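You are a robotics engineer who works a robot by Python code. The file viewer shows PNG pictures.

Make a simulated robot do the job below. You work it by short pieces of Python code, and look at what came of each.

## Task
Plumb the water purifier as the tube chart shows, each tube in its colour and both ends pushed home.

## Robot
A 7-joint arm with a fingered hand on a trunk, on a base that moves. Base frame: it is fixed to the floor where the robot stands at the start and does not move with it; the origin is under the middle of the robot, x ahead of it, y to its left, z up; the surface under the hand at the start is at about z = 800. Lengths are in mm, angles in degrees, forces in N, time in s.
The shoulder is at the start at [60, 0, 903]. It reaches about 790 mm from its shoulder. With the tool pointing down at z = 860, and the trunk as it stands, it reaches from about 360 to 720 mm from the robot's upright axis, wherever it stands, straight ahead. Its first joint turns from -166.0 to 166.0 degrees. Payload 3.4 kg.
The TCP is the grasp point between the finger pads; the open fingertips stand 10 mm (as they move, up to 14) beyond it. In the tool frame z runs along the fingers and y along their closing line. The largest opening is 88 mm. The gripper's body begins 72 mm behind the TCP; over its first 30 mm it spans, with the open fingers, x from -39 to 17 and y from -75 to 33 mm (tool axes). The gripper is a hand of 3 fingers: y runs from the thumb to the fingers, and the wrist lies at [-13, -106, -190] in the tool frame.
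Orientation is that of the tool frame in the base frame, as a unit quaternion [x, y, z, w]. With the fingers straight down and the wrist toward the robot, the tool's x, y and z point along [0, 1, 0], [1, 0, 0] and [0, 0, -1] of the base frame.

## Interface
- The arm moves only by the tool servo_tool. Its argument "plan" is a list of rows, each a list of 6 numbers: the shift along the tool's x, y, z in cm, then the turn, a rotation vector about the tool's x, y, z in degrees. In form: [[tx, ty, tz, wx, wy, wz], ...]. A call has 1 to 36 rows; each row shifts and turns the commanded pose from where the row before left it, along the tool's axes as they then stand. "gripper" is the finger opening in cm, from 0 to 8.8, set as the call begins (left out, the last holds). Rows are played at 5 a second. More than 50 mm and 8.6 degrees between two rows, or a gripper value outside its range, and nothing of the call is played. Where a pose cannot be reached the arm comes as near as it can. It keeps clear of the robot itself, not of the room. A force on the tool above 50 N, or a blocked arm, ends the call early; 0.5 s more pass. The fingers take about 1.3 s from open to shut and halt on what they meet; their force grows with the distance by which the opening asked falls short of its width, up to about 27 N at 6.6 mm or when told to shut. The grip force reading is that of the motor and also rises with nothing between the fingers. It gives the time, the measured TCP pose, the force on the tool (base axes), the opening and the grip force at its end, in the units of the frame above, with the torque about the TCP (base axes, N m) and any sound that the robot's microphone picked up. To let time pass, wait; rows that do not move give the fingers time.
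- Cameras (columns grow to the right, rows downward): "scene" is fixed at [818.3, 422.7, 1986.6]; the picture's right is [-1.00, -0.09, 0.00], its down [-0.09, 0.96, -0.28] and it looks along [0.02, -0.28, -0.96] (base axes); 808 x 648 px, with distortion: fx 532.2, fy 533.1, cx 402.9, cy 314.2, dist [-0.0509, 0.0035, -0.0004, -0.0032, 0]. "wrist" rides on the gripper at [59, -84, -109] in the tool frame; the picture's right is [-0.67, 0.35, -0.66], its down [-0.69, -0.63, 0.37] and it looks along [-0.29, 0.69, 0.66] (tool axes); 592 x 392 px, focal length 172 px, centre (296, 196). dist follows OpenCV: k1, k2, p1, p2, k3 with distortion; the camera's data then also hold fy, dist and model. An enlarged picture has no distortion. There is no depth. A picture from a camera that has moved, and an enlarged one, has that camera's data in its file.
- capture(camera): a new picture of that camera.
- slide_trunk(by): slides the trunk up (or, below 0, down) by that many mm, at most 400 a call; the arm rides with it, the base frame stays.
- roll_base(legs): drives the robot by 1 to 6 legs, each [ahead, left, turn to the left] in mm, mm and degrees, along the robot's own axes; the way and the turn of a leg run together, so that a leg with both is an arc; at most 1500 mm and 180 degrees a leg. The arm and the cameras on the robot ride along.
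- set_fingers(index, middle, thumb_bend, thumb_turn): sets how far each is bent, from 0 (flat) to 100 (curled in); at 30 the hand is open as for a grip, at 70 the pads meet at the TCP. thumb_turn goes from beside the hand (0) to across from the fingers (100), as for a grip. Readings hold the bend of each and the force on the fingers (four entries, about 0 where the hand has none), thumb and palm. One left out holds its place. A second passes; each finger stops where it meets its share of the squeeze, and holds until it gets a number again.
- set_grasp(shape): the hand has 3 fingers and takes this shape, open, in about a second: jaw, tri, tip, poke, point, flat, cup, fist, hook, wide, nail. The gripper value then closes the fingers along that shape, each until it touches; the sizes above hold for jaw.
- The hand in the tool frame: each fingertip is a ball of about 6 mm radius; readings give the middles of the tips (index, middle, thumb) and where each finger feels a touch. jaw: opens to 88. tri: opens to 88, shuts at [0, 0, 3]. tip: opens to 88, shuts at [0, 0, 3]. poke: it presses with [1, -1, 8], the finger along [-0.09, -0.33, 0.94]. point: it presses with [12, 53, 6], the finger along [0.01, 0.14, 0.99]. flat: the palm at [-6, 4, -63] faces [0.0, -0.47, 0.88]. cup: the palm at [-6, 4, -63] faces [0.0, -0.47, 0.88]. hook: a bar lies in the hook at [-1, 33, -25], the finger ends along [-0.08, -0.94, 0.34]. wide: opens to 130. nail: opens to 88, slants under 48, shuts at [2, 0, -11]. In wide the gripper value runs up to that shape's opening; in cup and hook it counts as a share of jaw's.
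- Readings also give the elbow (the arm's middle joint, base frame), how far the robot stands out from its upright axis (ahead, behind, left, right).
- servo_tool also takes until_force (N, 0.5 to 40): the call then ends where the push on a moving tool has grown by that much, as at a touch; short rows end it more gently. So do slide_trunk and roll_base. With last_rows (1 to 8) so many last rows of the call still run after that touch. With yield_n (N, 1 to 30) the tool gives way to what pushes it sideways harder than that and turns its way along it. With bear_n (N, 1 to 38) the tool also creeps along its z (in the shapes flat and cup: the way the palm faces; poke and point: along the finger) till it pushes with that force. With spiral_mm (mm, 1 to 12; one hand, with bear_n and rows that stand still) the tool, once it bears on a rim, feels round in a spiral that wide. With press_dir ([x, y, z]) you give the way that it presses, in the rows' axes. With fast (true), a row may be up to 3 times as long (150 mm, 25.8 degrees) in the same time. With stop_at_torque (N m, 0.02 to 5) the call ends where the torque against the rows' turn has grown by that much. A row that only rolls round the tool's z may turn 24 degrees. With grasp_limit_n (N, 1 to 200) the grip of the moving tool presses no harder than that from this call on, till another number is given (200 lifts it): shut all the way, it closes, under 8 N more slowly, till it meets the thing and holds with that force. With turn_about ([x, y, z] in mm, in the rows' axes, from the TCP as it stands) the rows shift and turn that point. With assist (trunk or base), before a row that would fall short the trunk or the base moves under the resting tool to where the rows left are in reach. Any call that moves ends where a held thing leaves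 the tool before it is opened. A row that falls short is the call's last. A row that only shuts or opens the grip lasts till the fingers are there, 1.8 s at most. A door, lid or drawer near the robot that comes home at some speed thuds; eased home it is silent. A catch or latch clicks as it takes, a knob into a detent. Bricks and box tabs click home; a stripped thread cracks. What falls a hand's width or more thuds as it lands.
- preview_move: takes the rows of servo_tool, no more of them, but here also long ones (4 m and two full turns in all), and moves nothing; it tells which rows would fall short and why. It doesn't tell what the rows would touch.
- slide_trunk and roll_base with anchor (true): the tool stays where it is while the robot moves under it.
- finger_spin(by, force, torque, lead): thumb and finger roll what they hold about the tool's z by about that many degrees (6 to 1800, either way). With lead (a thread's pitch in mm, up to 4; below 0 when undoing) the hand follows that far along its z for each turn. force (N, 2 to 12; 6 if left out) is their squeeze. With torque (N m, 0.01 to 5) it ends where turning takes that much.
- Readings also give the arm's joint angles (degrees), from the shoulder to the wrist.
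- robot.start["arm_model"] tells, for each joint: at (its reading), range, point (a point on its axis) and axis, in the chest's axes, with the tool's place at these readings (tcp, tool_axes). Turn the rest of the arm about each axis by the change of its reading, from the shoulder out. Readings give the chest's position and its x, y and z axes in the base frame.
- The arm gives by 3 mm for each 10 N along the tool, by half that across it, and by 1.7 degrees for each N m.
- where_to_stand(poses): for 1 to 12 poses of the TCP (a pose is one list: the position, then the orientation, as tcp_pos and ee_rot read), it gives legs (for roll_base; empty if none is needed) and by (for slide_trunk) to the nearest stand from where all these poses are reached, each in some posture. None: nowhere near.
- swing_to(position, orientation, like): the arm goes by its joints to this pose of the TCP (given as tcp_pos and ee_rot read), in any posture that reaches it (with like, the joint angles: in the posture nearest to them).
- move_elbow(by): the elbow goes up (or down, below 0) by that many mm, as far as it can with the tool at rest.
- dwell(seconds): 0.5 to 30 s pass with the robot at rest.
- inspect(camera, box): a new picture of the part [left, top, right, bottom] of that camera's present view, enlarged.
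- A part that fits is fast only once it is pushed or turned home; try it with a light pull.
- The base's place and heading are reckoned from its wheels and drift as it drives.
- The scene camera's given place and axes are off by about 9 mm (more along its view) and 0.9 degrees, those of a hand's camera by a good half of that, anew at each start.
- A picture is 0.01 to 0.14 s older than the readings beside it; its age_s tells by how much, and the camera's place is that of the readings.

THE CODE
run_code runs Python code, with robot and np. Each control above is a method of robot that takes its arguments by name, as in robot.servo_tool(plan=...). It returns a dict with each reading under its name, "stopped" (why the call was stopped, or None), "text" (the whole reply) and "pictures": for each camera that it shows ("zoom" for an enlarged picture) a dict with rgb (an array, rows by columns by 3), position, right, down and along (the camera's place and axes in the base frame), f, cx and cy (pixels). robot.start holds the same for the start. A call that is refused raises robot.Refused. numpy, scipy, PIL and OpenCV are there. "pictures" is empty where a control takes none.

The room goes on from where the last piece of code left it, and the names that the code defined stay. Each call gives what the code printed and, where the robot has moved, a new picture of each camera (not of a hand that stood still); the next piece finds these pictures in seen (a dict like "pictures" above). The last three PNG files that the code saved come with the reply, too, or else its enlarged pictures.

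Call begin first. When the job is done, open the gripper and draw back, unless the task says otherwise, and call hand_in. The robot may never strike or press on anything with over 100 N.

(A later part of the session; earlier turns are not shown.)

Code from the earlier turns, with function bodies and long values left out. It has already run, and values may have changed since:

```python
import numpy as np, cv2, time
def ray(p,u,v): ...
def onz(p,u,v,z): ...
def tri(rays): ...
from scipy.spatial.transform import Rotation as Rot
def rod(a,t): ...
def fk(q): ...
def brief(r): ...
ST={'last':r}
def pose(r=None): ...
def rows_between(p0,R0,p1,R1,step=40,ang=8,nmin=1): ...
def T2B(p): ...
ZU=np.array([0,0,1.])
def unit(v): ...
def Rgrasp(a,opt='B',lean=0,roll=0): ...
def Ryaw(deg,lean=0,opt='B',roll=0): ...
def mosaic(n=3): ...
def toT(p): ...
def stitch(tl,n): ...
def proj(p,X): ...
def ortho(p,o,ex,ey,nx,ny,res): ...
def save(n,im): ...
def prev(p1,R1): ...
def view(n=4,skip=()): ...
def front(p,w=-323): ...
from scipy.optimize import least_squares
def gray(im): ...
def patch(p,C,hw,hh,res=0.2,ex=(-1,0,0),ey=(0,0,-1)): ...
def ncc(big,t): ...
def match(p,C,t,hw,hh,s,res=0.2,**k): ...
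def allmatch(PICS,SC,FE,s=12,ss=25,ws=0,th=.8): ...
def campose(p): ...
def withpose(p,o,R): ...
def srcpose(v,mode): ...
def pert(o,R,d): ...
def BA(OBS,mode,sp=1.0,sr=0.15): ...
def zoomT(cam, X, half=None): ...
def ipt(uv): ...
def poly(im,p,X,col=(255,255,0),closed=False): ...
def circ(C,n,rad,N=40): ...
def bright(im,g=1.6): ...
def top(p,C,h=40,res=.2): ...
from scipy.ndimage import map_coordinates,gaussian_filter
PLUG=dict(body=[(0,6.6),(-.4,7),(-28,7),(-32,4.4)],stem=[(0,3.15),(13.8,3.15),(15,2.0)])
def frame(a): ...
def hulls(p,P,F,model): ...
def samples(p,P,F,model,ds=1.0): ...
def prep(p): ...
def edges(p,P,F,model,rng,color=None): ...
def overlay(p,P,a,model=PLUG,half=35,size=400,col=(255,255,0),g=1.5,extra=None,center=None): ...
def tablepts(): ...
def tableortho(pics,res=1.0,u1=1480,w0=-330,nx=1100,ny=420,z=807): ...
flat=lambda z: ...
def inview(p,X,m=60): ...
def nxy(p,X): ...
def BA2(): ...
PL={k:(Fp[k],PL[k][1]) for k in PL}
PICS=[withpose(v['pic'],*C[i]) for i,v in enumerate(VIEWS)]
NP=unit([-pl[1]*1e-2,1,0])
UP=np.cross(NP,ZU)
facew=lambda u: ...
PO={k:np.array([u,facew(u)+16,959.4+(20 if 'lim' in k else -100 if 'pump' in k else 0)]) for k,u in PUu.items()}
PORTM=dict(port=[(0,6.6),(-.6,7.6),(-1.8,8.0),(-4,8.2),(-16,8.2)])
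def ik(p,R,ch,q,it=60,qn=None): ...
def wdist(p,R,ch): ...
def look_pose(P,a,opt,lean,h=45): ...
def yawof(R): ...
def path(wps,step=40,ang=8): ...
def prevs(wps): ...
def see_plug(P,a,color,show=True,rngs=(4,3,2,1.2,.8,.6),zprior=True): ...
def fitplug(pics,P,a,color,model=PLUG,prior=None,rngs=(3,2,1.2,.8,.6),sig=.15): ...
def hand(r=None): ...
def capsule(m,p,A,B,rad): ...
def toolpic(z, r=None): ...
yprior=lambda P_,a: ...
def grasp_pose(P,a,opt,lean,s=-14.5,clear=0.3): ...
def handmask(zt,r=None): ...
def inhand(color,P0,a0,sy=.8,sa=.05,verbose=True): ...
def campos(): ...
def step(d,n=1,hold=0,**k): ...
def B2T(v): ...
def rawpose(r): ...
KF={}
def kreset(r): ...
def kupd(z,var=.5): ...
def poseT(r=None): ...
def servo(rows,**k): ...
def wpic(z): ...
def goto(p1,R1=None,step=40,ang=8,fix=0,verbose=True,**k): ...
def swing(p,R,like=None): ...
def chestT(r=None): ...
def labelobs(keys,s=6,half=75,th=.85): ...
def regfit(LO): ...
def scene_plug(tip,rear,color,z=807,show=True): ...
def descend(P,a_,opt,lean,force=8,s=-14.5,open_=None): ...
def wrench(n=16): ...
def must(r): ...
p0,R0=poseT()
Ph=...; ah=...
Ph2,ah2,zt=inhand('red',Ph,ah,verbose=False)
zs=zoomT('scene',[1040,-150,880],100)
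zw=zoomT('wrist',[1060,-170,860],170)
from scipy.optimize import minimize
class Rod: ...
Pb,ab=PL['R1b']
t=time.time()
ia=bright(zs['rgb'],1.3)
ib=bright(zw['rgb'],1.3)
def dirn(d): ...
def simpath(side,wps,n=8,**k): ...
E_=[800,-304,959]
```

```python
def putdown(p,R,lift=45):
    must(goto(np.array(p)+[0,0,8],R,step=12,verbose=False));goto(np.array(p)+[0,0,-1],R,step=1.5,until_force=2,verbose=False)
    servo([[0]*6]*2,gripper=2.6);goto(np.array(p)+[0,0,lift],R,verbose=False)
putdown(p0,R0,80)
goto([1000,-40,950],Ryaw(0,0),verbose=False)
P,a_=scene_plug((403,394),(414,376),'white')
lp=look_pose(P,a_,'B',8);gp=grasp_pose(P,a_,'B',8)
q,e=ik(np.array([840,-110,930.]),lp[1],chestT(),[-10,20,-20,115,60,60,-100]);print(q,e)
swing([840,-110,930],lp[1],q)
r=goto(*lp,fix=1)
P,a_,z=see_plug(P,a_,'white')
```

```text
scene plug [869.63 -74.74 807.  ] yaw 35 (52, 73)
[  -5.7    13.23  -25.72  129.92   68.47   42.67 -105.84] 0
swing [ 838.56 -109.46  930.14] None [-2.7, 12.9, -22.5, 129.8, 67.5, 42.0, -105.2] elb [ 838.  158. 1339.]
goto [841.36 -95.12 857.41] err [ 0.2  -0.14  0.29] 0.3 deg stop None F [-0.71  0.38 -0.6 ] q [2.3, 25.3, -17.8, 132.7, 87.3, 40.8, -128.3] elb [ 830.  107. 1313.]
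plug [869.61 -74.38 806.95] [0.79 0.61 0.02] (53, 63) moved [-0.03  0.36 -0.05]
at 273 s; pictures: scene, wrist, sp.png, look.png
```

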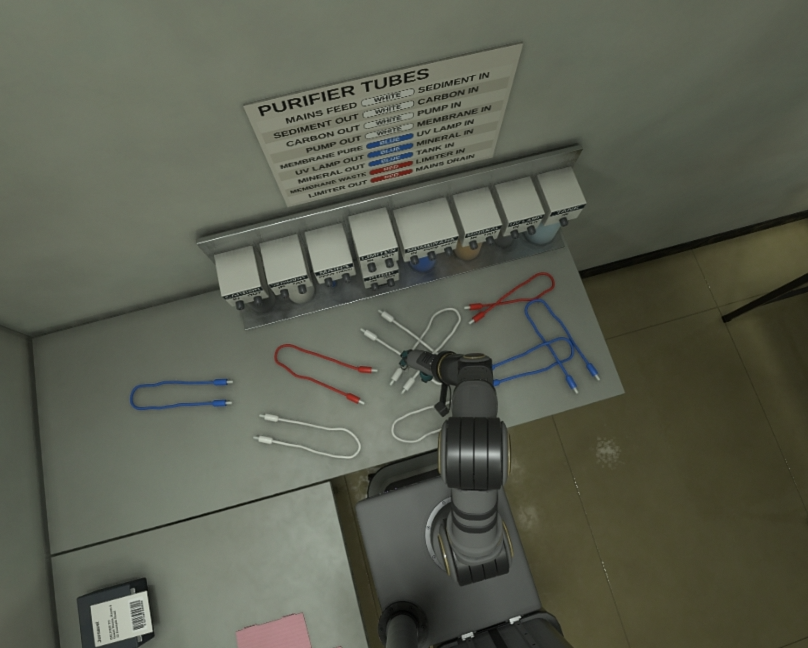

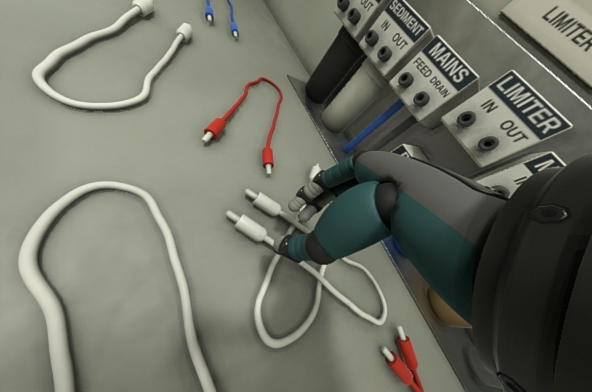

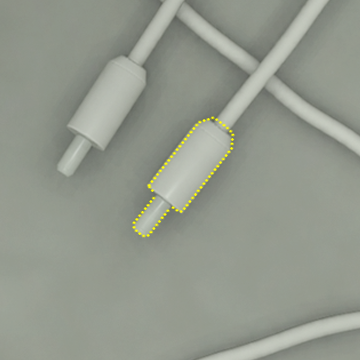

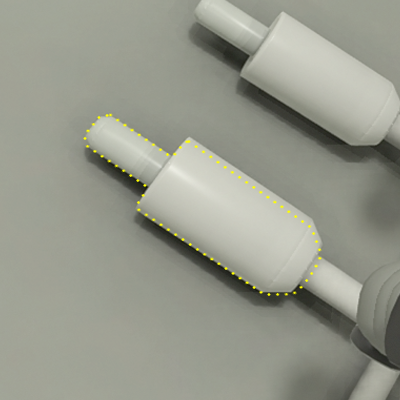

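```python
a_=unit([.805,.59,0])
descend(P,a_,'B',8,force=15,open_=2.3)
p0,R0=poseT();Ph,ah=R0.T@(P-p0),R0.T@a_
must(goto(p0+[0,0,15],R0,step=7,verbose=False));Ph,ah,zt=inhand('white',Ph,ah);ims=[overlay(zt,Ph,ah,half=28,size=300)[0]]
for p1,R1 in (([835,-100,900],Ryaw(36,28)),([805,-130,990],Ryaw(36,48))):
    must(goto(p1,R1,step=10,ang=3,verbose=False));print(wrench(8)[1]);hand();Ph,ah,zt=inhand('white',Ph,ah);ims.append(overlay(zt,Ph,ah,half=28,size=300)[0])
save('a',np.hstack(ims))
```

```text
down at [ 0.25 -0.35  3.61] [0.0, 0.2, 0.0, 0.0, 0.1, 0.0] [None, [-10.1, 32.7, 0.1], None] True
again [ 0.    0.2  -0.54] [0.0, 0.3, 0.0, 0.0, 0.1, 0.0]
w 8.5 ff 14.9 [10.5, 4.6, 0.0, 0.0, 15.2, 0.0] tips [[4.8, 11.2, 4.3], [-8.9, 11.6, 2.4], [-0.4, -10.6, 3.2]] touch [[3.8, 8.1, 3.6], [-9.1, 8.1, 2.2], [0.3, -7.4, 2.5]] F [0.22 0.56 0.1 ] stop None []
inhand P [11.26  0.2   6.12] pitch 13.2 yaw -2.4 mid [-2.84  0.81  2.8 ] tip [24.88 -0.39  9.32] y0 0.4 (26, 28)
[-2.94 -1.04  4.1 ]
w 8.6 ff 15.2 [10.5, 5.1, 0.0, 0.0, 15.3, 0.0] tips [[4.8, 11.2, 4.3], [-9.5, 10.6, 3.2], [0.7, -11.1, 3.2]] touch [[3.4, 9.1, 4.1], [-8.4, 7.7, 1.1], [0.2, -7.0, 2.1]] F [-0.63  0.03 -0.3 ] stop None []
inhand P [11.24  0.29  6.06] pitch 14.5 yaw -1.1 mid [-2.8   0.56  2.44] tip [24.79  0.03  9.56] y0 -0.1 (37, 40)
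[-7.7   2.62 -4.79]
w 8.6 ff 15.1 [10.4, 5.3, 0.0, 0.0, 15.3, 0.1] tips [[4.3, 9.6, 3.7], [-9.6, 11.5, 2.8], [-1.4, -10.6, 3.1]] touch [[3.6, 6.6, 4.0], [-8.7, 7.4, 2.0], [-0.8, -6.3, 2.3]] F [ 0.47 -0.18 -0.2 ] stop None []
inhand P [11.31 -0.84  5.08] pitch 12.7 yaw -4.0 mid [-2.81  0.17  1.89] tip [24.93 -1.81  8.15] y0 -0.2 (39, 43)
at 291 s; pictures: scene, wrist, a.png
```

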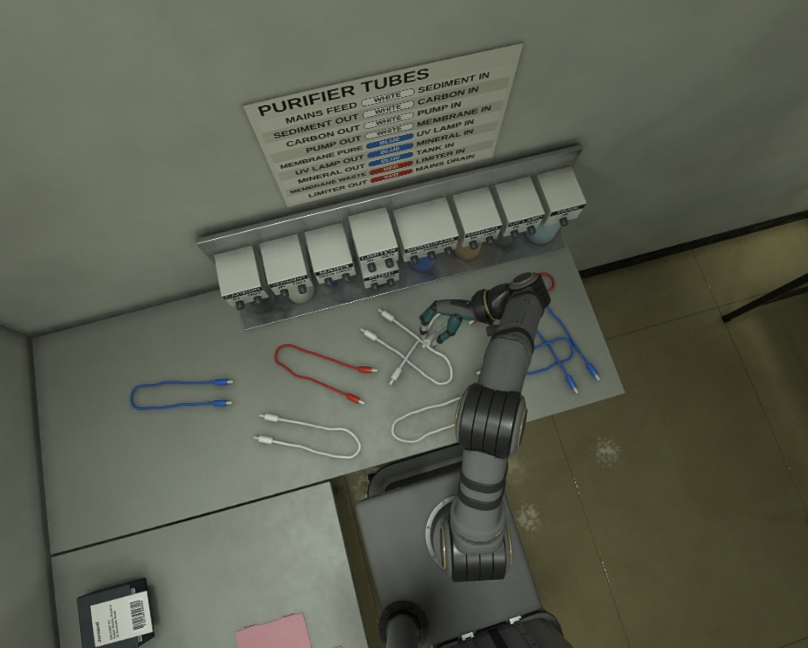

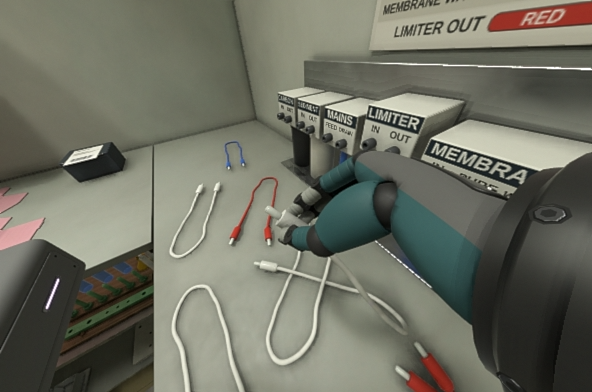

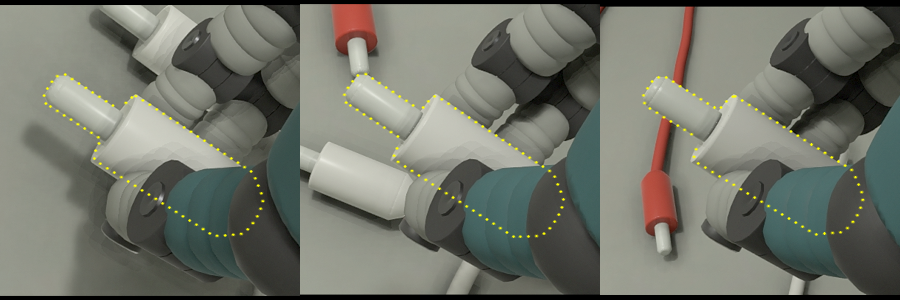

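```python
def scene_in_tool(z):
    p,R=poseT();o,Rc=campose(z);return withpose(z,R.T@(o-p),R.T@Rc)
p,R=poseT();zs=scene_in_tool(zoomT('scene',p+R@Ph))
P2,a2,q=fitplug([zt,zs],Ph,ah,'white',rngs=(2,1.2,.8,.6));print(P2,np.degrees(np.arcsin(a2[1:])),q)
ims=[overlay(zs,Ph,ah,half=28,size=300)[0],overlay(zs,P2,a2,half=28,size=300)[0],overlay(zt,P2,a2,half=28,size=300)[0]]
for p1,R1 in (([775,-165,1080],Ryaw(36,62)),([765,-170,1160],Ryaw(36,68))):
    must(goto(p1,R1,step=10,ang=3));print(wrench(6)[1]);Ph,ah,zt=inhand('white',Ph,ah)
ims.append(overlay(zt,Ph,ah,half=28,size=300)[0])
save('a',np.hstack(ims))
```

```text
[11.17 -0.72  5.37] [-3.01 12.64] (52, 75)
goto [ 775.37 -166.61 1080.41] err [ 0.37 -1.61  0.41] 0.3 deg stop None F [ 0.71 -0.38 -1.2 ] q [23.4, 45.7, -15.4, 69.4, 66.3, 109.2, -54.2] elb [ 754.   54. 1251.]
[ 1.63 23.6   3.1 ]
inhand P [12.01 -0.77  4.86] pitch 11.0 yaw -3.8 mid [-2.18  0.19  2.09] tip [25.72 -1.7   7.54] y0 -0.0 (36, 40)
goto [ 765.46 -169.09 1161.2 ] err [0.46 0.91 1.2 ] 0.2 deg stop None F [-0.28  0.11 -0.3 ] q [37.3, 45.2, 6.6, 56.9, 60.4, 112.3, -35.0] elb [ 722.   80. 1251.]
[-6.38 11.6   6.44]
inhand P [12.25 -1.53  3.98] pitch 10.3 yaw -4.4 mid [-1.97 -0.41  1.39] tip [25.98 -2.62  6.49] y0 -0.0 (37, 41)
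at 300 s; pictures: scene, wrist, a.png
```

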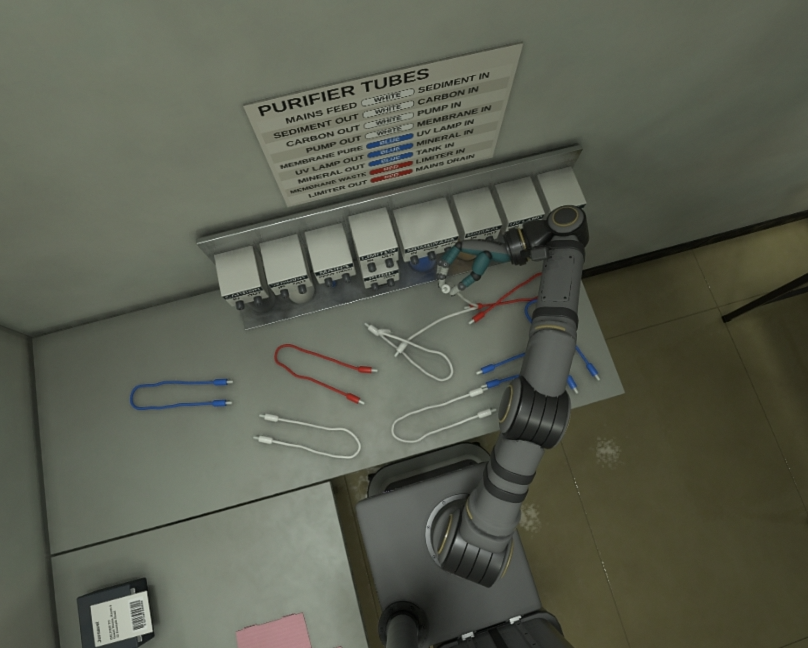

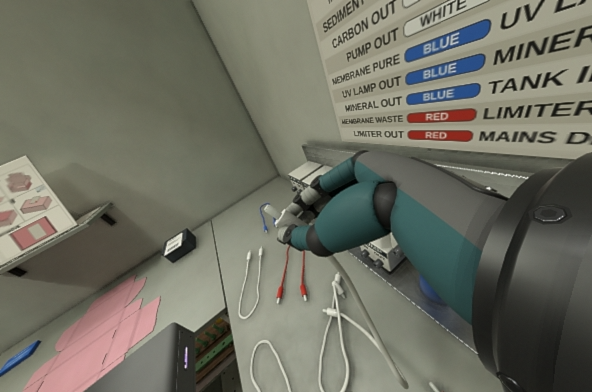

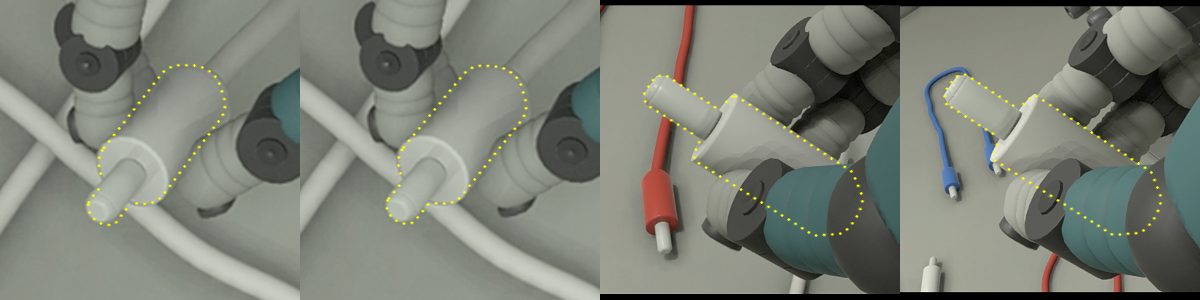

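```python
zs=zoomT('scene',[850,-180,820],68);zw=zoomT('wrist',[850,-180,820],70)
save('a',np.hstack([bright(cv2.resize(zs['rgb'],(489,392)),1.3),bright(zw['rgb'],1.3)]))
```

```text
at 300 s; pictures: a.png
```

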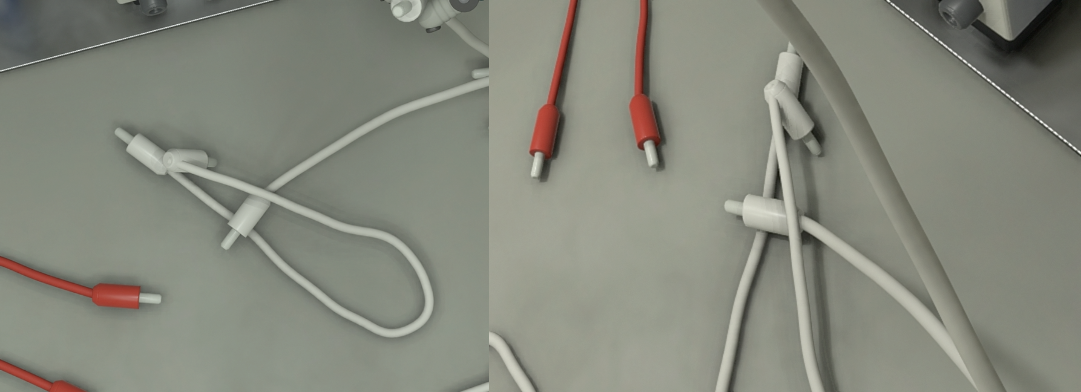

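```python
print(prevs([([750,-175,1235],Ryaw(25,62))]))
must(goto([750,-175,1235],Ryaw(25,62),step=8,ang=3));print(wrench(6)[:2]);Ph,ah,zt=inhand('white',Ph,ah)
zs=zoomT('scene',[830,-180,820],68);zw=zoomT('wrist',[830,-180,820],70)
save('a',np.hstack([bright(cv2.resize(zs['rgb'],(489,392)),1.3),bright(zw['rgb'],1.3)]))
```

```text
every row is in reach
goto [ 750.82 -175.09 1234.62] err [ 0.82 -0.09 -0.38] 0.3 deg stop None F [-0.19  0.07  0.4 ] q [39.9, 37.0, 5.5, 53.3, 63.2, 108.1, -25.5] elb [ 730.  103. 1281.]
(array([-0.01,  0.13,  0.09]), array([ 5.08,  9.32, -8.23]))
inhand P [12.19 -1.59  4.17] pitch 10.2 yaw -4.6 mid [-2.03 -0.43  1.6 ] tip [25.92 -2.71  6.65] y0 -0.0 (34, 39)
at 306 s; pictures: scene, wrist, a.png
```

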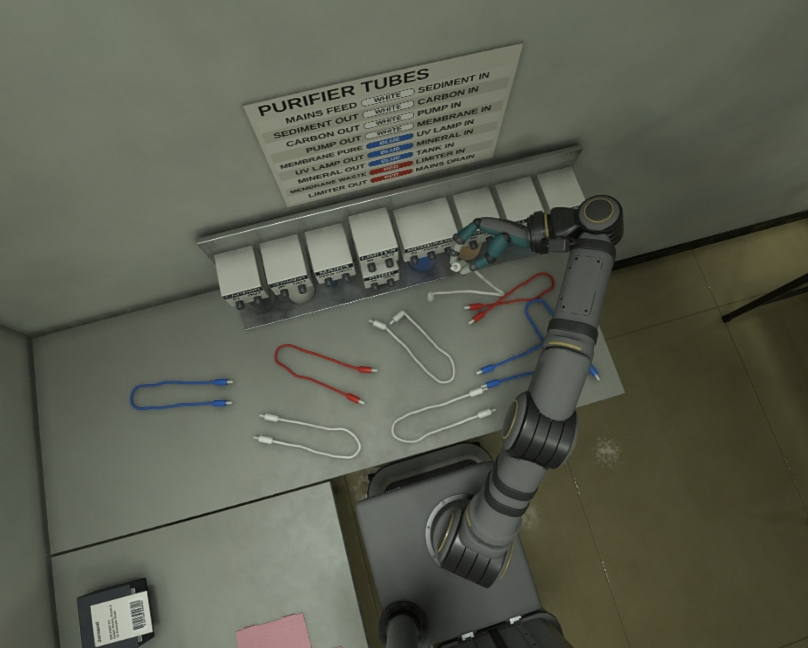

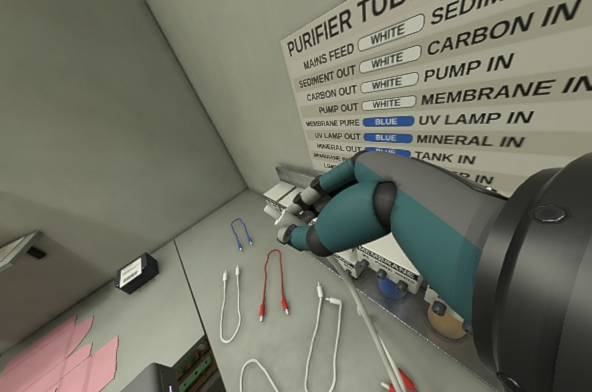

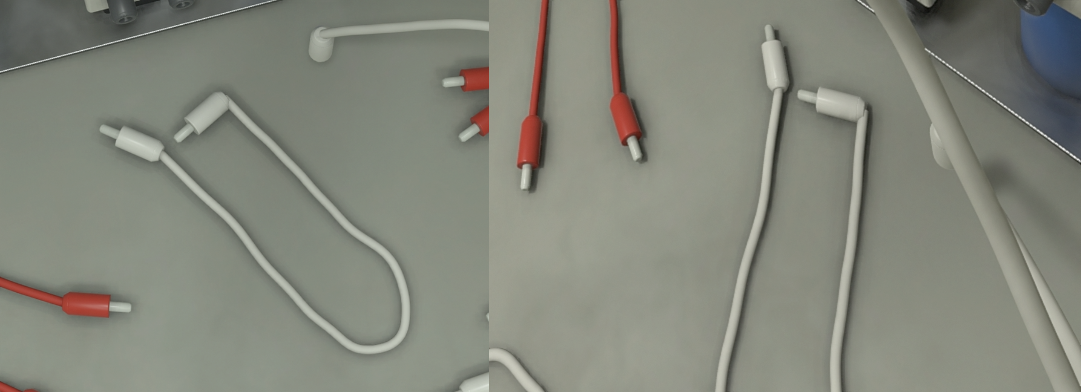

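```python
wps=[([700,-70,1235],Ryaw(20,55)),([700,-80,1130],Ryaw(10,48)),([730,-130,1040],Ryaw(-20,38))]
print(prevs(wps+[([780,-230,965],Ryaw(-90,12)),([780,-290,965],Ryaw(-90,10))]))
for w_ in wps:
    must(goto(*w_,step=10,ang=3))
Ph,ah,zt=inhand('white',Ph,ah);save('a',overlay(zt,Ph,ah,half=28,size=250)[0])
```

```text
every row is in reach
goto [ 699.29  -70.52 1234.19] err [-0.71 -0.52 -0.81] 0.3 deg stop None F [ 0.5  -0.09 -1.1 ] q [51.1, 19.5, -0.2, 75.8, 57.9, 112.5, -41.7] elb [ 750.  171. 1328.]
goto [ 698.99  -80.64 1131.12] err [-1.01 -0.64  1.12] 0.3 deg stop None F [ 0.11 -0.26 -0.1 ] q [49.8, 13.8, -2.2, 98.6, 54.6, 90.8, -56.0] elb [ 770.  183. 1338.]
goto [ 730.77 -129.91 1038.25] err [ 0.77  0.09 -1.75] 0.3 deg stop None F [ 0.38 -0.68 -0.5 ] q [42.3, 1.6, 1.6, 128.0, 70.8, 45.4, -58.4] elb [ 819.  216. 1350.]
inhand P [12.14 -1.32  4.31] pitch 11.0 yaw -4.2 mid [-2.06 -0.25  1.55] tip [25.84 -2.36  6.97] y0 -0.0 (37, 39)
at 316 s; pictures: scene, wrist, a.png
```

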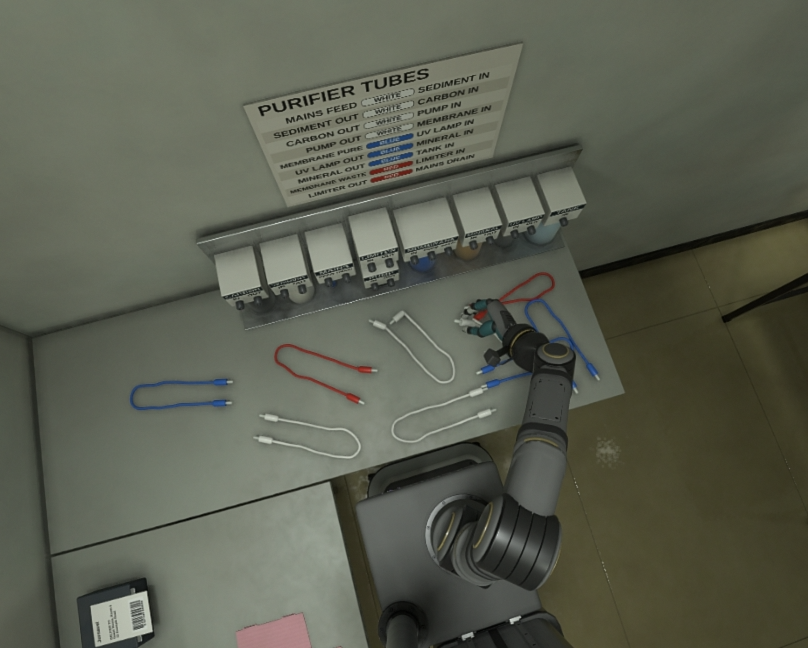

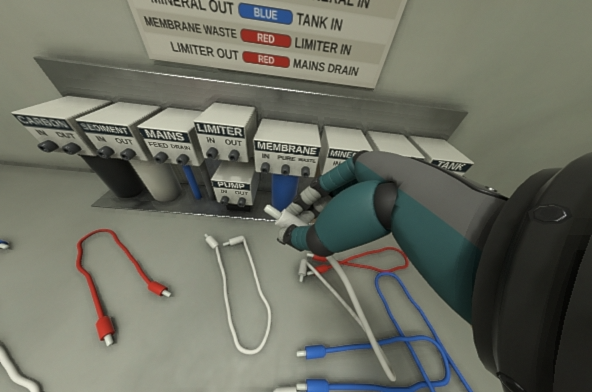

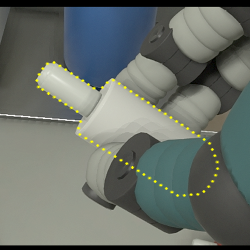

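```python
def port_pose(key,Ph,ah,gap,roll=0,off=(0,0,0)):
    y=unit(np.array([0,1.,0])-ah*ah[1]);Ft=np.column_stack([ah,y,np.cross(ah,y)])
    s=1 if ah[0]>0 else -1
    Fw=np.column_stack([-NP,-UP*s,np.cross(-NP,-UP*s)])
    R=rod(NP,np.radians(roll))@Fw@Ft.T
    return PO[key]+np.array(off)+NP*gap-R@(Ph+ah*14.1),R
print(port_pose('mem_in',Ph,ah,10,-20)[1]@[-13,-106,-190])
def measure(key,color,Ph,ah,half=None,upd=True):
    p,R=poseT();tip=p+R@(Ph+14*ah);gap=(tip-PO[key])@NP
    Ph,ah,zt=inhand(color,Ph,ah)
    z=zoomT('wrist',PO[key]-NP*6,49.3) if gap>14 else wpic(zt)
    p,R=poseT();z=dict(z);z.pop('mask',None)
    zt2=handmask(toolpic(dict(z)));m=zt2['mask']
    capsule(m,zt2,Ph,Ph+ah*12,4.2);capsule(m,zt2,Ph-ah*5,Ph-ah*30,8.5);z['mask']=m
    X=PO[key];d=unit(X-z['position'])
    Pp,_,q=fitplug([z],X,NP,'dark',model=PORTM,prior=lambda P_,a:np.r_[(a-NP)*500,(P_-X)@d/.05,(P_-X)/3],rngs=(2.5,1.5,1,.6))
    e=Pp-X;tip=p+R@(Ph+14.1*ah);err=tip-Pp
    ang=R@ah;print('port fit',e,q,'| tip-port u %.1f gap %.1f z %.1f'%(err@UP,err@NP,err[2]),'axis off u %.1f z %.1f deg'%(np.degrees(ang@UP),np.degrees(ang[2])))
    im=overlay(z,Pp,NP,PORTM,half=30,size=400,col=(0,255,255),center=Pp+NP*(8 if gap<14 else -6),extra=lambda im,q:(poly(im,q,[Pp,Pp+NP*30],(0,255,0)),[cv2.circle(im,ipt(pt),12,(255,255,0),-1,cv2.LINE_AA,4) for _,pt,_,_ in samples(q,p+R@Ph,frame(R@ah),PLUG,1.5)[0]]))[0]
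    if upd and q[0]>.6*q[1] and q[0]>15:KF['p']=KF['p']-e;KF['C']=np.eye(3)*.02+np.outer(d,d)*(d@KF['C']@d)
    return Ph,ah,[overlay(zt,Ph,ah,half=28)[0],im]
must(goto([760,-190,985],Ryaw(-60,22),step=10,ang=4,verbose=False))
must(goto(*port_pose('mem_in',Ph,ah,45),step=10,ang=4,fix=1))
Ph,ah,ims=measure('mem_in','white',Ph,ah);save('a',np.hstack(ims))
```

```text
[ 40.42  40.36 210.34]
goto [ 780.83 -230.25  961.28] err [ 0.08 -0.49 -0.03] 0.3 deg stop None F [ 0.69 -0.16  0.1 ] q [122.1, -71.4, 95.7, 94.4, 40.0, 58.9, 75.6] elb [1037.   86. 1170.]
inhand P [12.37 -1.77  4.42] pitch 18.9 yaw -0.8 mid [-1.35 -1.57 -0.27] tip [25.62 -1.97  8.95] y0 -0.6 (32, 38)
port fit [ 0.23 -0.9   0.08] (44, 59) | tip-port u -0.4 gap 45.1 z -2.0 axis off u -3.5 z -7.6 deg
at 325 s; pictures: scene, wrist, a.png
```

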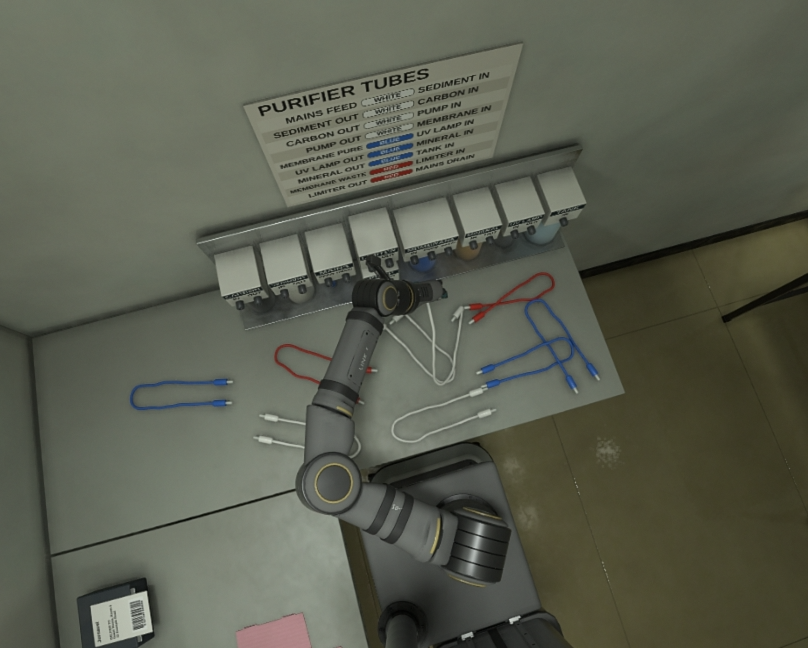

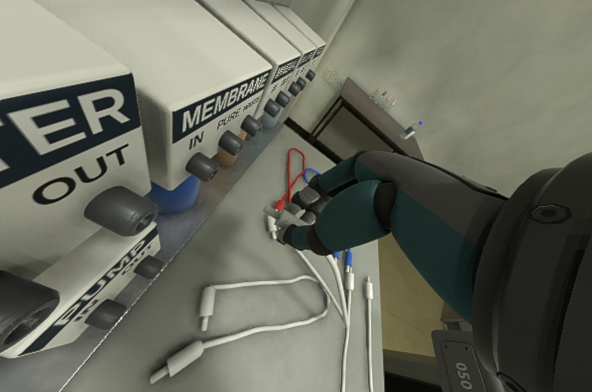

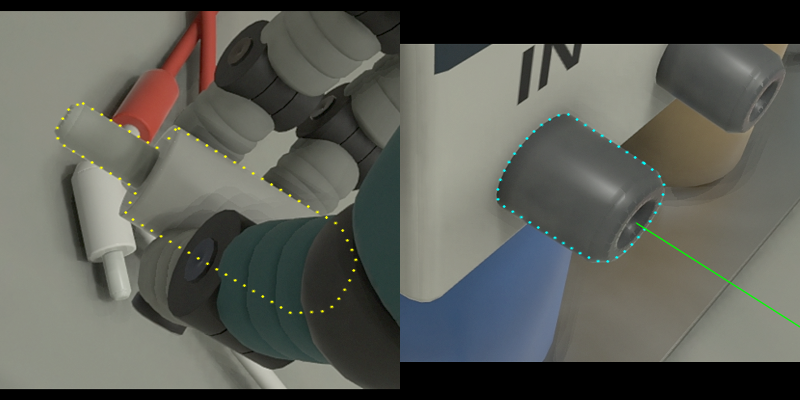

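```python
def stretch(im,lo=2,hi=98):
    g=im[im.sum(2)>0];a,b=np.percentile(g,lo),np.percentile(g,hi);return np.clip((im.astype('f4')-a)/(b-a)*255,0,255).astype('u1')
def clahe(im,c=4):
    l=cv2.cvtColor(im,cv2.COLOR_RGB2LAB);l[...,0]=cv2.createCLAHE(c,(4,4)).apply(l[...,0]);return cv2.cvtColor(l,cv2.COLOR_LAB2RGB)
def avgzoom(X,n=4,half=49.3):
    zs_=[zoomT('wrist',X,half)];b=zs_[0]
    k=171.5/b['f'];box=[296-b['cx']*k,196-b['cy']*k,296+(592-b['cx'])*k,196+(392-b['cy'])*k]
    acc=b['rgb'].astype('f4');c=1
    for i in range(n-1):
        z=robot.inspect(camera='wrist',box=[float(x) for x in box])['pictures']['zoom']
        if abs(z['cx']-b['cx'])<.3 and abs(z['cy']-b['cy'])<.3:acc+=z['rgb'];c+=1
    b=dict(b);b['rgb']=(acc/c+.5).astype('u1');return b,c
def mk(P,pitch,yaw):return np.array(P,float),unit([np.sqrt(1-np.sin(np.radians(pitch))**2-np.sin(np.radians(yaw))**2),np.sin(np.radians(yaw)),np.sin(np.radians(pitch))])
Pg,ag=mk([12.14,-1.32,4.31],11,-4.2)
p,R=poseT();z,c=avgzoom(p+R@[4,0,5]);print(c);zt=handmask(toolpic(z));ze=dict(zt);ze['rgb']=clahe(zt['rgb'])
save('a',np.hstack([overlay(ze,Pg,ag,half=22,size=500,g=1.1,center=Pg+ag*0)[0],overlay(ze,Ph,ah,half=22,size=500,g=1.1,center=Pg)[0]]))
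```

```text
4
at 326 s; pictures: a.png
```

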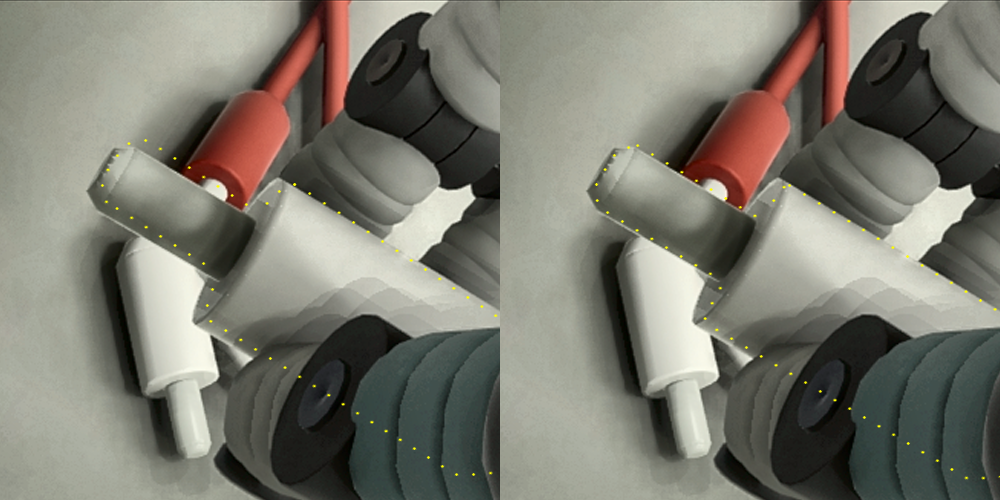

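```python
DIM=dict(rb=7.5,Lb=27.,rs=3.1,Ls=14.1,ch=1.2,rt=2.0)
def setdim(**k):
    DIM.update(k);d=DIM
    PLUG['body']=[(0,d['rb']-.3),(-.3,d['rb']),(-d['Lb'],d['rb']),(-d['Lb']-4,4.6)];PLUG['stem']=[(0,d['rs']),(d['Ls']-d['ch'],d['rs']),(d['Ls'],d['rt'])]
setdim()
def model_pts(p,P,F,ds=.8):
    # local points and tangents of the plug's visible edges
    d=DIM;c=F.T@(p['position']-P);ph=np.arctan2(c[2],c[1]);rho=np.hypot(c[1],c[2]);X=[];T=[];W=[]
    def line(r,s0,s1,w=1):
        dl=np.arccos(r/rho)
        for sg in (1,-1):
            for s in np.arange(s0,s1,ds):X.append([s,r*np.cos(ph+sg*dl),r*np.sin(ph+sg*dl)]);T.append([1,0,0]);W.append(w)
    def ring(s,r,t0,t1,w=1):
        for t in ph+np.radians(np.linspace(t0,t1,max(3,int(np.radians(t1-t0)*r/ds)))):X.append([s,r*np.cos(t),r*np.sin(t)]);T.append([0,-np.sin(t),np.cos(t)]);W.append(w)
    line(d['rb'],-d['Lb']+.5,-.6);n0=len(X)
    line(d['rs'],.6,d['Ls']-d['ch']-.2,1.3);n1=len(X)
    ring(-.1,d['rb']-.1,-72,72);n2=len(X)
    if c[0]>4:ring(-.1,d['rb']-.1,108,252);ring(0,d['rs'],-65,65,.7)
    n3=len(X)
    if c[0]>d['Ls']:ring(d['Ls'],d['rt'],115,245,1.5)
    else:ring(d['Ls'],d['rt'],-60,60,1.5)
    if c[0]<-d['Lb']-4:ring(-d['Lb'],d['rb'],115,150);ring(-d['Lb'],d['rb'],210,245)
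    X=np.array(X);T=np.array(T,float);W=np.array(W);ok=np.ones(len(X),bool)
    t=np.linspace(.004,.2,50)[None,:,None];Q=X[:,None]+t*(c-X)[:,None];rr=np.hypot(Q[...,1],Q[...,2])
    ok&=~((rr<d['rb']-.4)&(Q[...,0]<-.3)&(Q[...,0]>-d['Lb'])).any(1);ok&=~((rr<d['rs']-.3)&(Q[...,0]>.1)&(Q[...,0]<d['Ls']-1.3)).any(1)
    return X[ok],T[ok],W[ok]
def grads(p):
    if 'gx' not in p:
        im=gaussian_filter(np.log(p['rgb'].astype('f4')+12),(1.0,1.0,0));gy,gx=np.gradient(im,axis=(0,1))
        p['gx']=gx;p['gy']=gy;p['J']=np.stack([(gx*gx).mean(2),(gx*gy).mean(2),(gy*gy).mean(2)],-1)
    return p['J']
def edge_prof(p,P,F,rng):
    X,T,W=model_pts(p,P,F);J=grads(p);q,z=proj(p,P+X@F.T);t=proj(p,P+(X+.1*T)@F.T)[0]-q;t/=np.linalg.norm(t,axis=1)[:,None];n=np.c_[t[:,1],-t[:,0]]
    H_,W_=J.shape[:2];ok=(q[:,0]>6)&(q[:,0]<W_-6)&(q[:,1]>6)&(q[:,1]<H_-6)
    if 'mask' in p:ok[ok]&=p['mask'][q[ok,1].astype(int),q[ok,0].astype(int)]==0
    X,W,q,n,t=X[ok],W[ok],q[ok],n[ok],t[ok];mm=z.mean()/p['f'];d=np.arange(-rng/mm-1,rng/mm+1.01,.5)
    acc=0
    for o in (-1.5,0,1.5):
        pts=q[:,None]+d[None,:,None]*n[:,None]+o*t[:,None]-.5
        j=cv2.remap(J,pts[...,0].astype('f4'),pts[...,1].astype('f4'),cv2.INTER_LINEAR)
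        gn=j[...,0]*n[:,:1]**2+2*j[...,1]*n[:,:1]*n[:,1:]+j[...,2]*n[:,1:]**2;gt=j[...,0]+j[...,2]-gn
        acc=acc+np.sqrt(np.maximum(gn-2*gt,0))
    return X,W,q,n,d,mm,acc/3
def fit2(pics,P,a,prior=None,rngs=(2,1.2,.7,.4),g0=.008):
    P=np.array(P,float);F=frame(a)
    for rng in list(rngs)+[None]:
        E=[];score=0;tot=0
        for p in pics:
            X,W,q,n,d,mm,g=edge_prof(p,P,F,rng or .25)
            if len(X)<4:continue
            pk=np.zeros_like(g);pk[:,1:-1]=(g[:,1:-1]>=g[:,:-2])&(g[:,1:-1]>=g[:,2:])
            sat=g/(g+g0);gw=pk*sat*np.exp(-.5*(d*mm/(rng or .25))**2);k=gw.argmax(1).clip(1,len(d)-2);i=np.arange(len(k))
            off=d[k]+np.clip(.25*(g[i,k-1]-g[i,k+1])/(g[i,k-1]-2*g[i,k]+g[i,k+1]-1e-9),-.5,.5)
            w=W*sat[i,k]*pk[i,k];score+=(W*gw[i,k]).sum();tot+=W.sum();E.append((p,X,q+off[:,None]*n,n,mm,w))
        if rng is None or not E:break
        def un(x):return P+x[:3],F@rod(unit([0,x[3],x[4]+1e-12]),np.radians(np.hypot(x[3],x[4])))
        def res(x):
            P1,F1=un(x);e=[]
            for p,X,q,nn,mm,w in E:
                dd=((proj(p,P1+X@F1.T)[0]-q)*nn).sum(1)*mm/max(.12,rng/4);e.append(np.sign(dd)*np.sqrt(np.log1p(dd*dd))*w)
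            e.append(x/[5,5,5,12,12])
            if prior:e.append(np.atleast_1d(prior(P1,F1[:,0])))
            return np.concatenate(e)
        s=least_squares(res,np.zeros(5),max_nfev=12);P,F=un(s.x)
    return P,F[:,0],score/max(tot,1),tot
def multifit(pics,P,a,prior=None,n=14,sp=1.2,sa=4,seed=0):
    rs=np.random.RandomState(seed);out=[]
    for i in range(n):
        k=0 if i==0 else 1;a1=unit(a+k*rs.randn(3)*np.radians(sa));P1=P+k*rs.randn(3)*sp
        o=fit2(pics,P1,a1,prior);pc=(np.atleast_1d(prior(o[0],o[1]))**2).sum() if prior else 0
        out.append((o[2]-.3*pc/max(o[3],1),)+o)
    out.sort(key=lambda o:-o[0]);o=out[0];o=fit2(pics,o[1],o[2],prior,rngs=(.6,.4,.3));return o+(out,)
def overlay(p,P,a,model=None,half=35,size=400,col=(255,255,0),g=1.2,extra=None,center=None,enh=True):
    c=P-unit(a)*(8 if half>30 else 2) if center is None else center
    uv,z=proj(p,c);hp=half*p['f']/z;k=size/(2*hp)
    M=np.array([[k,0,-(uv[0]-hp)*k+.5*k-.5],[0,k,-(uv[1]-hp)*k+.5*k-.5]])
    q=dict(p);q['f']=p['f']*k;q['cx']=(p['cx']-uv[0]+hp)*k;q['cy']=(p['cy']-uv[1]+hp)*k
    im=bright(cv2.warpAffine(clahe(p['rgb'],3) if enh else p['rgb'],M,(size,size),flags=cv2.INTER_CUBIC),g)
    if model is None:drawplug(im,q,P,a,col)
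    else:
        for X,pt,nn,n in samples(q,np.array(P,float),frame(a),model,1.5)[0]:cv2.circle(im,ipt(pt),14,col,-1,cv2.LINE_AA,4)
    if extra:extra(im,q)
    return im,q
def drawplug(im,q,P,a,col=(255,255,0)):
    F=frame(a)
    for pt in proj(q,P+model_pts(q,np.array(P,float),F,1.3)[0]@F.T)[0]:cv2.circle(im,ipt(pt),14,col,-1,cv2.LINE_AA,4)
def crop(p,X,half):
    uv,z=proj(p,X);h=int(half*p['f']/z);x0=max(0,int(uv[0])-h);y0=max(0,int(uv[1])-h)
    q={k:v for k,v in p.items() if k not in('sm','J','gx','gy','mask')};q['rgb']=p['rgb'][y0:y0+2*h,x0:x0+2*h];q['cx']=p['cx']-x0;q['cy']=p['cy']-y0;return q
Pr,ar=PL['R1a'];ps=[crop(PICS[i],Pr-8*ar,60) for i in (0,7,8,6)];t=time.time()
def sc_():return np.mean([fit2([p],Pr+[0,0,.5],ar,flat(807.5),rngs=(1.5,1,.6,.4))[2] for p in ps])
for key,vals in (('rb',(7,7.25,7.5,7.75)),('rs',(2.9,3.0,3.1,3.2)),('Ls',(13.6,13.9,14.2,14.5)),('rt',(1.6,2.0,2.4))):
    sc=[]
    for v in vals:setdim(**{key:v});sc.append(sc_())
    print(key,np.array(sc)*100);setdim(**{key:vals[int(np.argmax(sc))]})
print(DIM,time.time()-t)
pr=lambda P_,a:[(P_[1]-a[1]*14+.4)/.8,a[1]/.07]
o=multifit([zt],Pg,ag,pr);print([(round(x[0],3),x[1],np.degrees(np.arcsin(x[2][1:]))) for x in o[4][:6]],time.time()-t)
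save('a',overlay(zt,o[0],o[1],half=22,size=500)[0])
```

```text
rb [67.64 73.72 70.35 56.77]
rs [60.46 63.51 73.72 77.05]
Ls [78.74 78.27 76.88 76.61]
rt [78.23 78.74 78.14]
{'rb': 7.25, 'Lb': 27.0, 'rs': 3.2, 'Ls': 13.6, 'ch': 1.2, 'rt': 2.0} 9.730443477630615
[(np.float64(0.784), array([13.16, -2.03,  4.62]), array([-6.24, 12.09])), (np.float64(0.779), array([13.14, -1.97,  4.7 ]), array([-6.19, 12.21])), (np.float64(0.778), array([13.13, -1.95,  4.71]), array([-6.19, 12.15])), (np.float64(0.774), array([13.12, -1.92,  4.76]), array([-6.17, 12.21])), (np.float64(0.774), array([13.12, -1.92,  4.76]), array([-6.18, 12.2 ])), (np.float64(0.773), array([13.12, -1.92,  4.76]), array([-6.18, 12.2 ]))] 11.864622592926025
at 326 s; pictures: a.png
```

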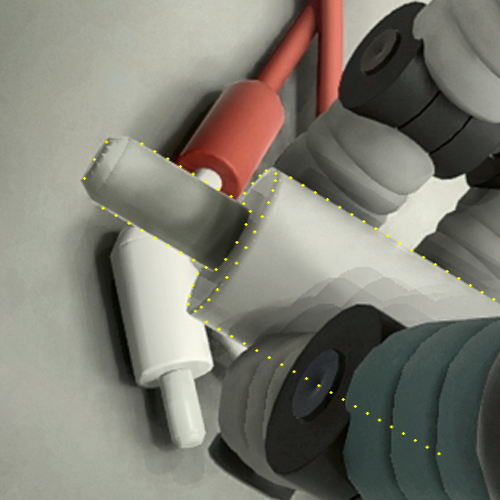

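```python
setdim(rb=7.3,rs=3.18,Ls=13.8);LS=13.8
def inhand(color,P0,a0,sy=.8,sa=.07,verbose=True,n=10,mask=None,navg=3):
    r=ST['last'];p,R=poseT();z,c=avgzoom(p+R@[9,0,5],navg);zt=handmask(toolpic(z))
    if mask:mask(zt)
    I,M,T=map(np.array,r['fingertips']);y0=(.64*I[1]+.36*M[1]+T[1])/2
    pr=lambda P_,a:[(P_[1]-a[1]*14-y0)/sy,a[1]/sa]
    Ph,ah,sc,tot,_=multifit([zt],P0,a0,pr,n=n)
    if verbose:print('inhand P',Ph,'pitch %.1f yaw %.1f'%(np.degrees(np.arcsin(ah[2])),np.degrees(np.arcsin(ah[1]))),'tip',Ph+ah*LS,'y0 %.1f score %.2f/%d'%(y0,sc,tot))
    return Ph,ah,zt
def see_plug(P,a,color=None,show=True,z0=807.3,sz=.5,sa=.05):
    z,c=avgzoom(P-8*a,2,55)
    pr=lambda P_,a_:[(P_[2]-z0)/sz,a_[2]/sa]
    P1,a1,sc,tot,_=multifit([z],P,a,pr,n=14,sp=1.8,sa=3);print('plug',P1,'yaw %.1f pitch %.1f'%(np.degrees(np.arctan2(a1[1],a1[0])),np.degrees(a1[2])),'score %.2f/%d'%(sc,tot),'moved',P1-P)
    if show:save('look',overlay(z,P1,a1,size=300)[0])
    return P1,a1,z
def port_pose(key,Ph,ah,gap,roll=0,off=(0,0,0)):
    y=unit(np.array([0,1.,0])-ah*ah[1]);Ft=np.column_stack([ah,y,np.cross(ah,y)])
    s=1 if ah[0]>0 else -1
    Fw=np.column_stack([-NP,-UP*s,np.cross(-NP,-UP*s)])
    R=rod(NP,np.radians(roll))@Fw@Ft.T
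    return PO[key]+np.array(off)+NP*gap-R@(Ph+ah*LS),R
def measure(key,Ph,ah,upd=True,n=8,size=400):
    p,R=poseT();tip=p+R@(Ph+LS*ah);gap=(tip-PO[key])@NP
    Ph,ah,zt=inhand(None,Ph,ah,n=n)
    z=avgzoom(PO[key]+NP*(-6 if gap>14 else 2),2)[0]
    p,R=poseT();z=dict(z)
    zt2=handmask(toolpic(dict(z)));m=zt2['mask']
    capsule(m,zt2,Ph,Ph+ah*12,4.2);capsule(m,zt2,Ph-ah*5,Ph-ah*30,8.5);z['mask']=m
    X=PO[key];d=unit(X-z['position'])
    Pp,_,q=fitplug([z],X,NP,'dark',model=PORTM,prior=lambda P_,a:np.r_[(a-NP)*500,(P_-X)@d/.05,(P_-X)/3],rngs=(2.5,1.5,1,.6))
    e=Pp-X;tip=p+R@(Ph+LS*ah);err=tip-Pp
    ang=R@ah;print('port fit',e,q,'| tip-port u %.1f gap %.1f z %.1f'%(err@UP,err@NP,err[2]),'axis off u %.1f z %.1f deg'%(np.degrees(ang@UP),np.degrees(ang[2])))
    im=overlay(z,Pp,NP,PORTM,half=27,size=size,col=(0,255,255),center=Pp+NP*(7 if gap<14 else -6),extra=lambda im,q:(poly(im,q,[Pp,Pp+NP*30],(0,255,0)),drawplug(im,q,p+R@Ph,R@ah)))[0]
    if upd and q[0]>.6*q[1] and q[0]>15:KF['p']=KF['p']-e;KF['C']=np.eye(3)*.02+np.outer(d,d)*(d@KF['C']@d)
    return Ph,ah,[im] if gap<14 else [overlay(zt,Ph,ah,half=24,size=size)[0],im]
Ph,ah=o[0],o[1]
must(goto(*port_pose('mem_in',Ph,ah,20),step=10,ang=3,verbose=False))
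must(goto(*port_pose('mem_in',Ph,ah,5),step=4,ang=3,fix=1))
Ph,ah,ims=measure('mem_in',Ph,ah,size=560);save('a',np.hstack(ims))
```

```text
goto [ 780.35 -268.87  961.15] err [ 0.24  0.03 -0.13] 0.3 deg stop None F [ 0.11 -0.26 -0.2 ] q [130.4, -71.4, 100.3, 81.5, 35.6, 61.8, 83.6] elb [1012.   60. 1168.]
inhand P [11.7  -0.82  5.09] pitch 12.8 yaw -1.7 tip [25.15 -1.23  8.15] y0 -1.5 score 0.81/106
port fit [-0.51 -0.47  0.32] (46, 54) | tip-port u -1.1 gap 6.8 z -1.1 axis off u -4.6 z -0.3 deg
at 330 s; pictures: scene, wrist, a.png
```

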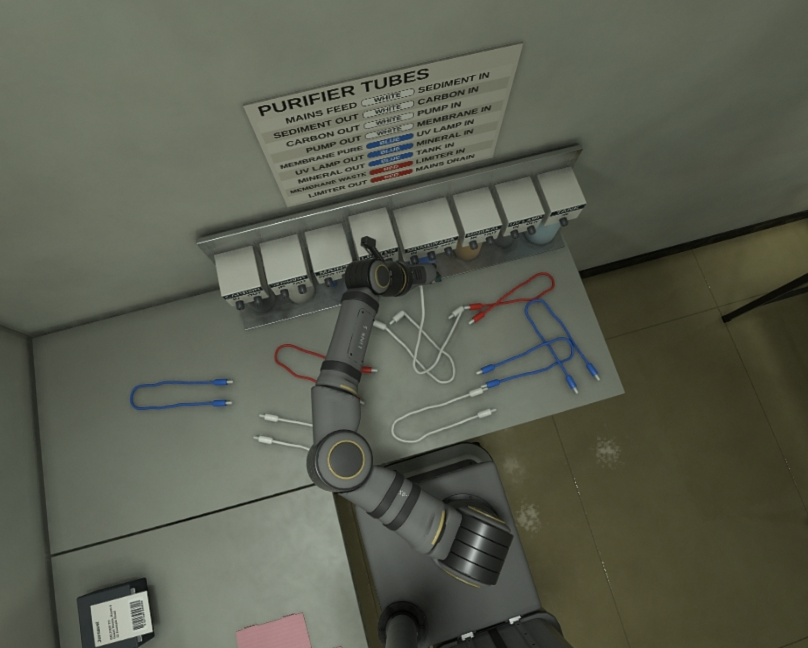

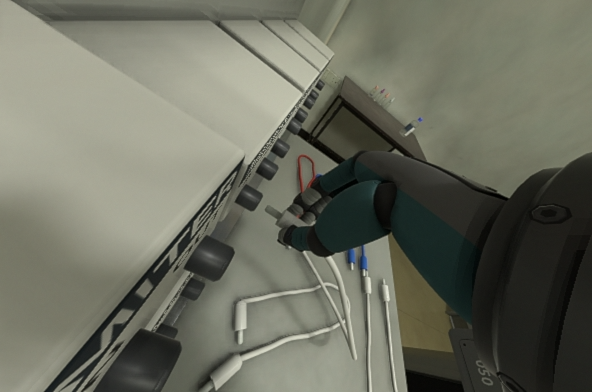

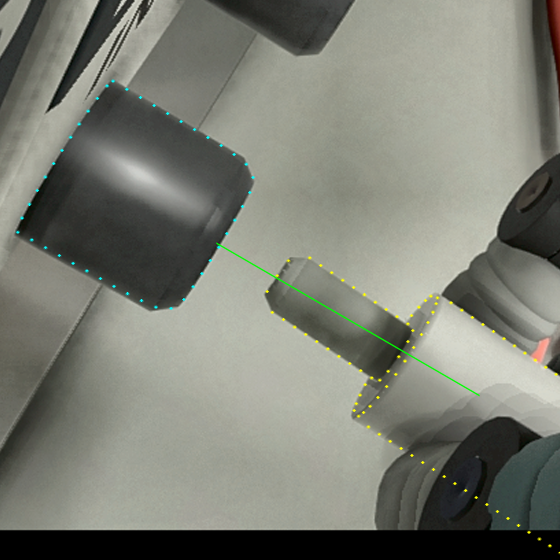

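```python
def heard(r):return [l for l in r['text'].split('\n') if l.startswith('heard')]
def FT_(r):
    f=B2T(r.get('mean force',r['force']));return np.array([f@UP,f@NP,f[2]])
def depth(key,Ph,ah):
    p,R=poseT();return -(p+R@(Ph+LS*ah)-PO[key])@NP
Pm,am=mk([11.9,-1.0,5.0],12.6,-3)
must(goto(*port_pose('mem_in',Pm,am,2),step=2,ang=2,verbose=False))
d=-2
for i in range(9):
    r=step(-NP*1.5,1,3,until_force=9);d+=1.5
    print('cmd %.1f'%d,'depth %.1f'%depth('mem_in',Pm,am),'F',FT_(r),r['finger forces'][:2],r['finger forces'][4],heard(r),bool(r['stopped']))
    if r['stopped'] or FT_(r)[1]>8:break
Ph,ah,ims=measure('mem_in',Ph,ah,size=450,upd=False,n=3);save('a',np.hstack(ims))
```

```text
cmd -0.5 depth -0.3 F [-0.09 -0.08 -0.13] [10.3, 4.7] 14.6 [] False
cmd 1.0 depth 1.4 F [ 0.05  0.01 -0.31] [10.1, 4.8] 14.6 [] False
cmd 2.5 depth 2.9 F [ 0.02  0.09 -0.12] [10.5, 4.8] 14.7 [] False
cmd 4.0 depth 4.4 F [-0.69  1.94 -0.47] [10.7, 4.9] 14.6 [] False
cmd 5.5 depth 5.7 F [-0.51  2.36 -0.39] [10.7, 4.9] 14.7 [] False
cmd 7.0 depth 7.2 F [-0.43  4.26 -0.24] [10.5, 4.6] 13.9 [] False
cmd 8.5 depth 8.6 F [-0.8   5.55 -0.05] [10.7, 5.0] 14.6 [] False
cmd 10.0 depth 9.9 F [-0.73  7.42 -0.53] [11.0, 4.7] 15.2 [] False
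cmd 11.5 depth 11.1 F [-0.88  8.57 -0.77] [11.2, 4.6] 15.2 [] False
inhand P [11.92 -2.57  3.8 ] pitch 12.7 yaw -4.2 tip [25.34 -3.57  6.84] y0 -1.3 score 0.61/103
port fit [-0.23 -1.75 -0.17] (20, 26) | tip-port u 1.7 gap -9.1 z 2.0 axis off u 0.8 z -0.3 deg
at 342 s; pictures: scene, wrist, a.png
```

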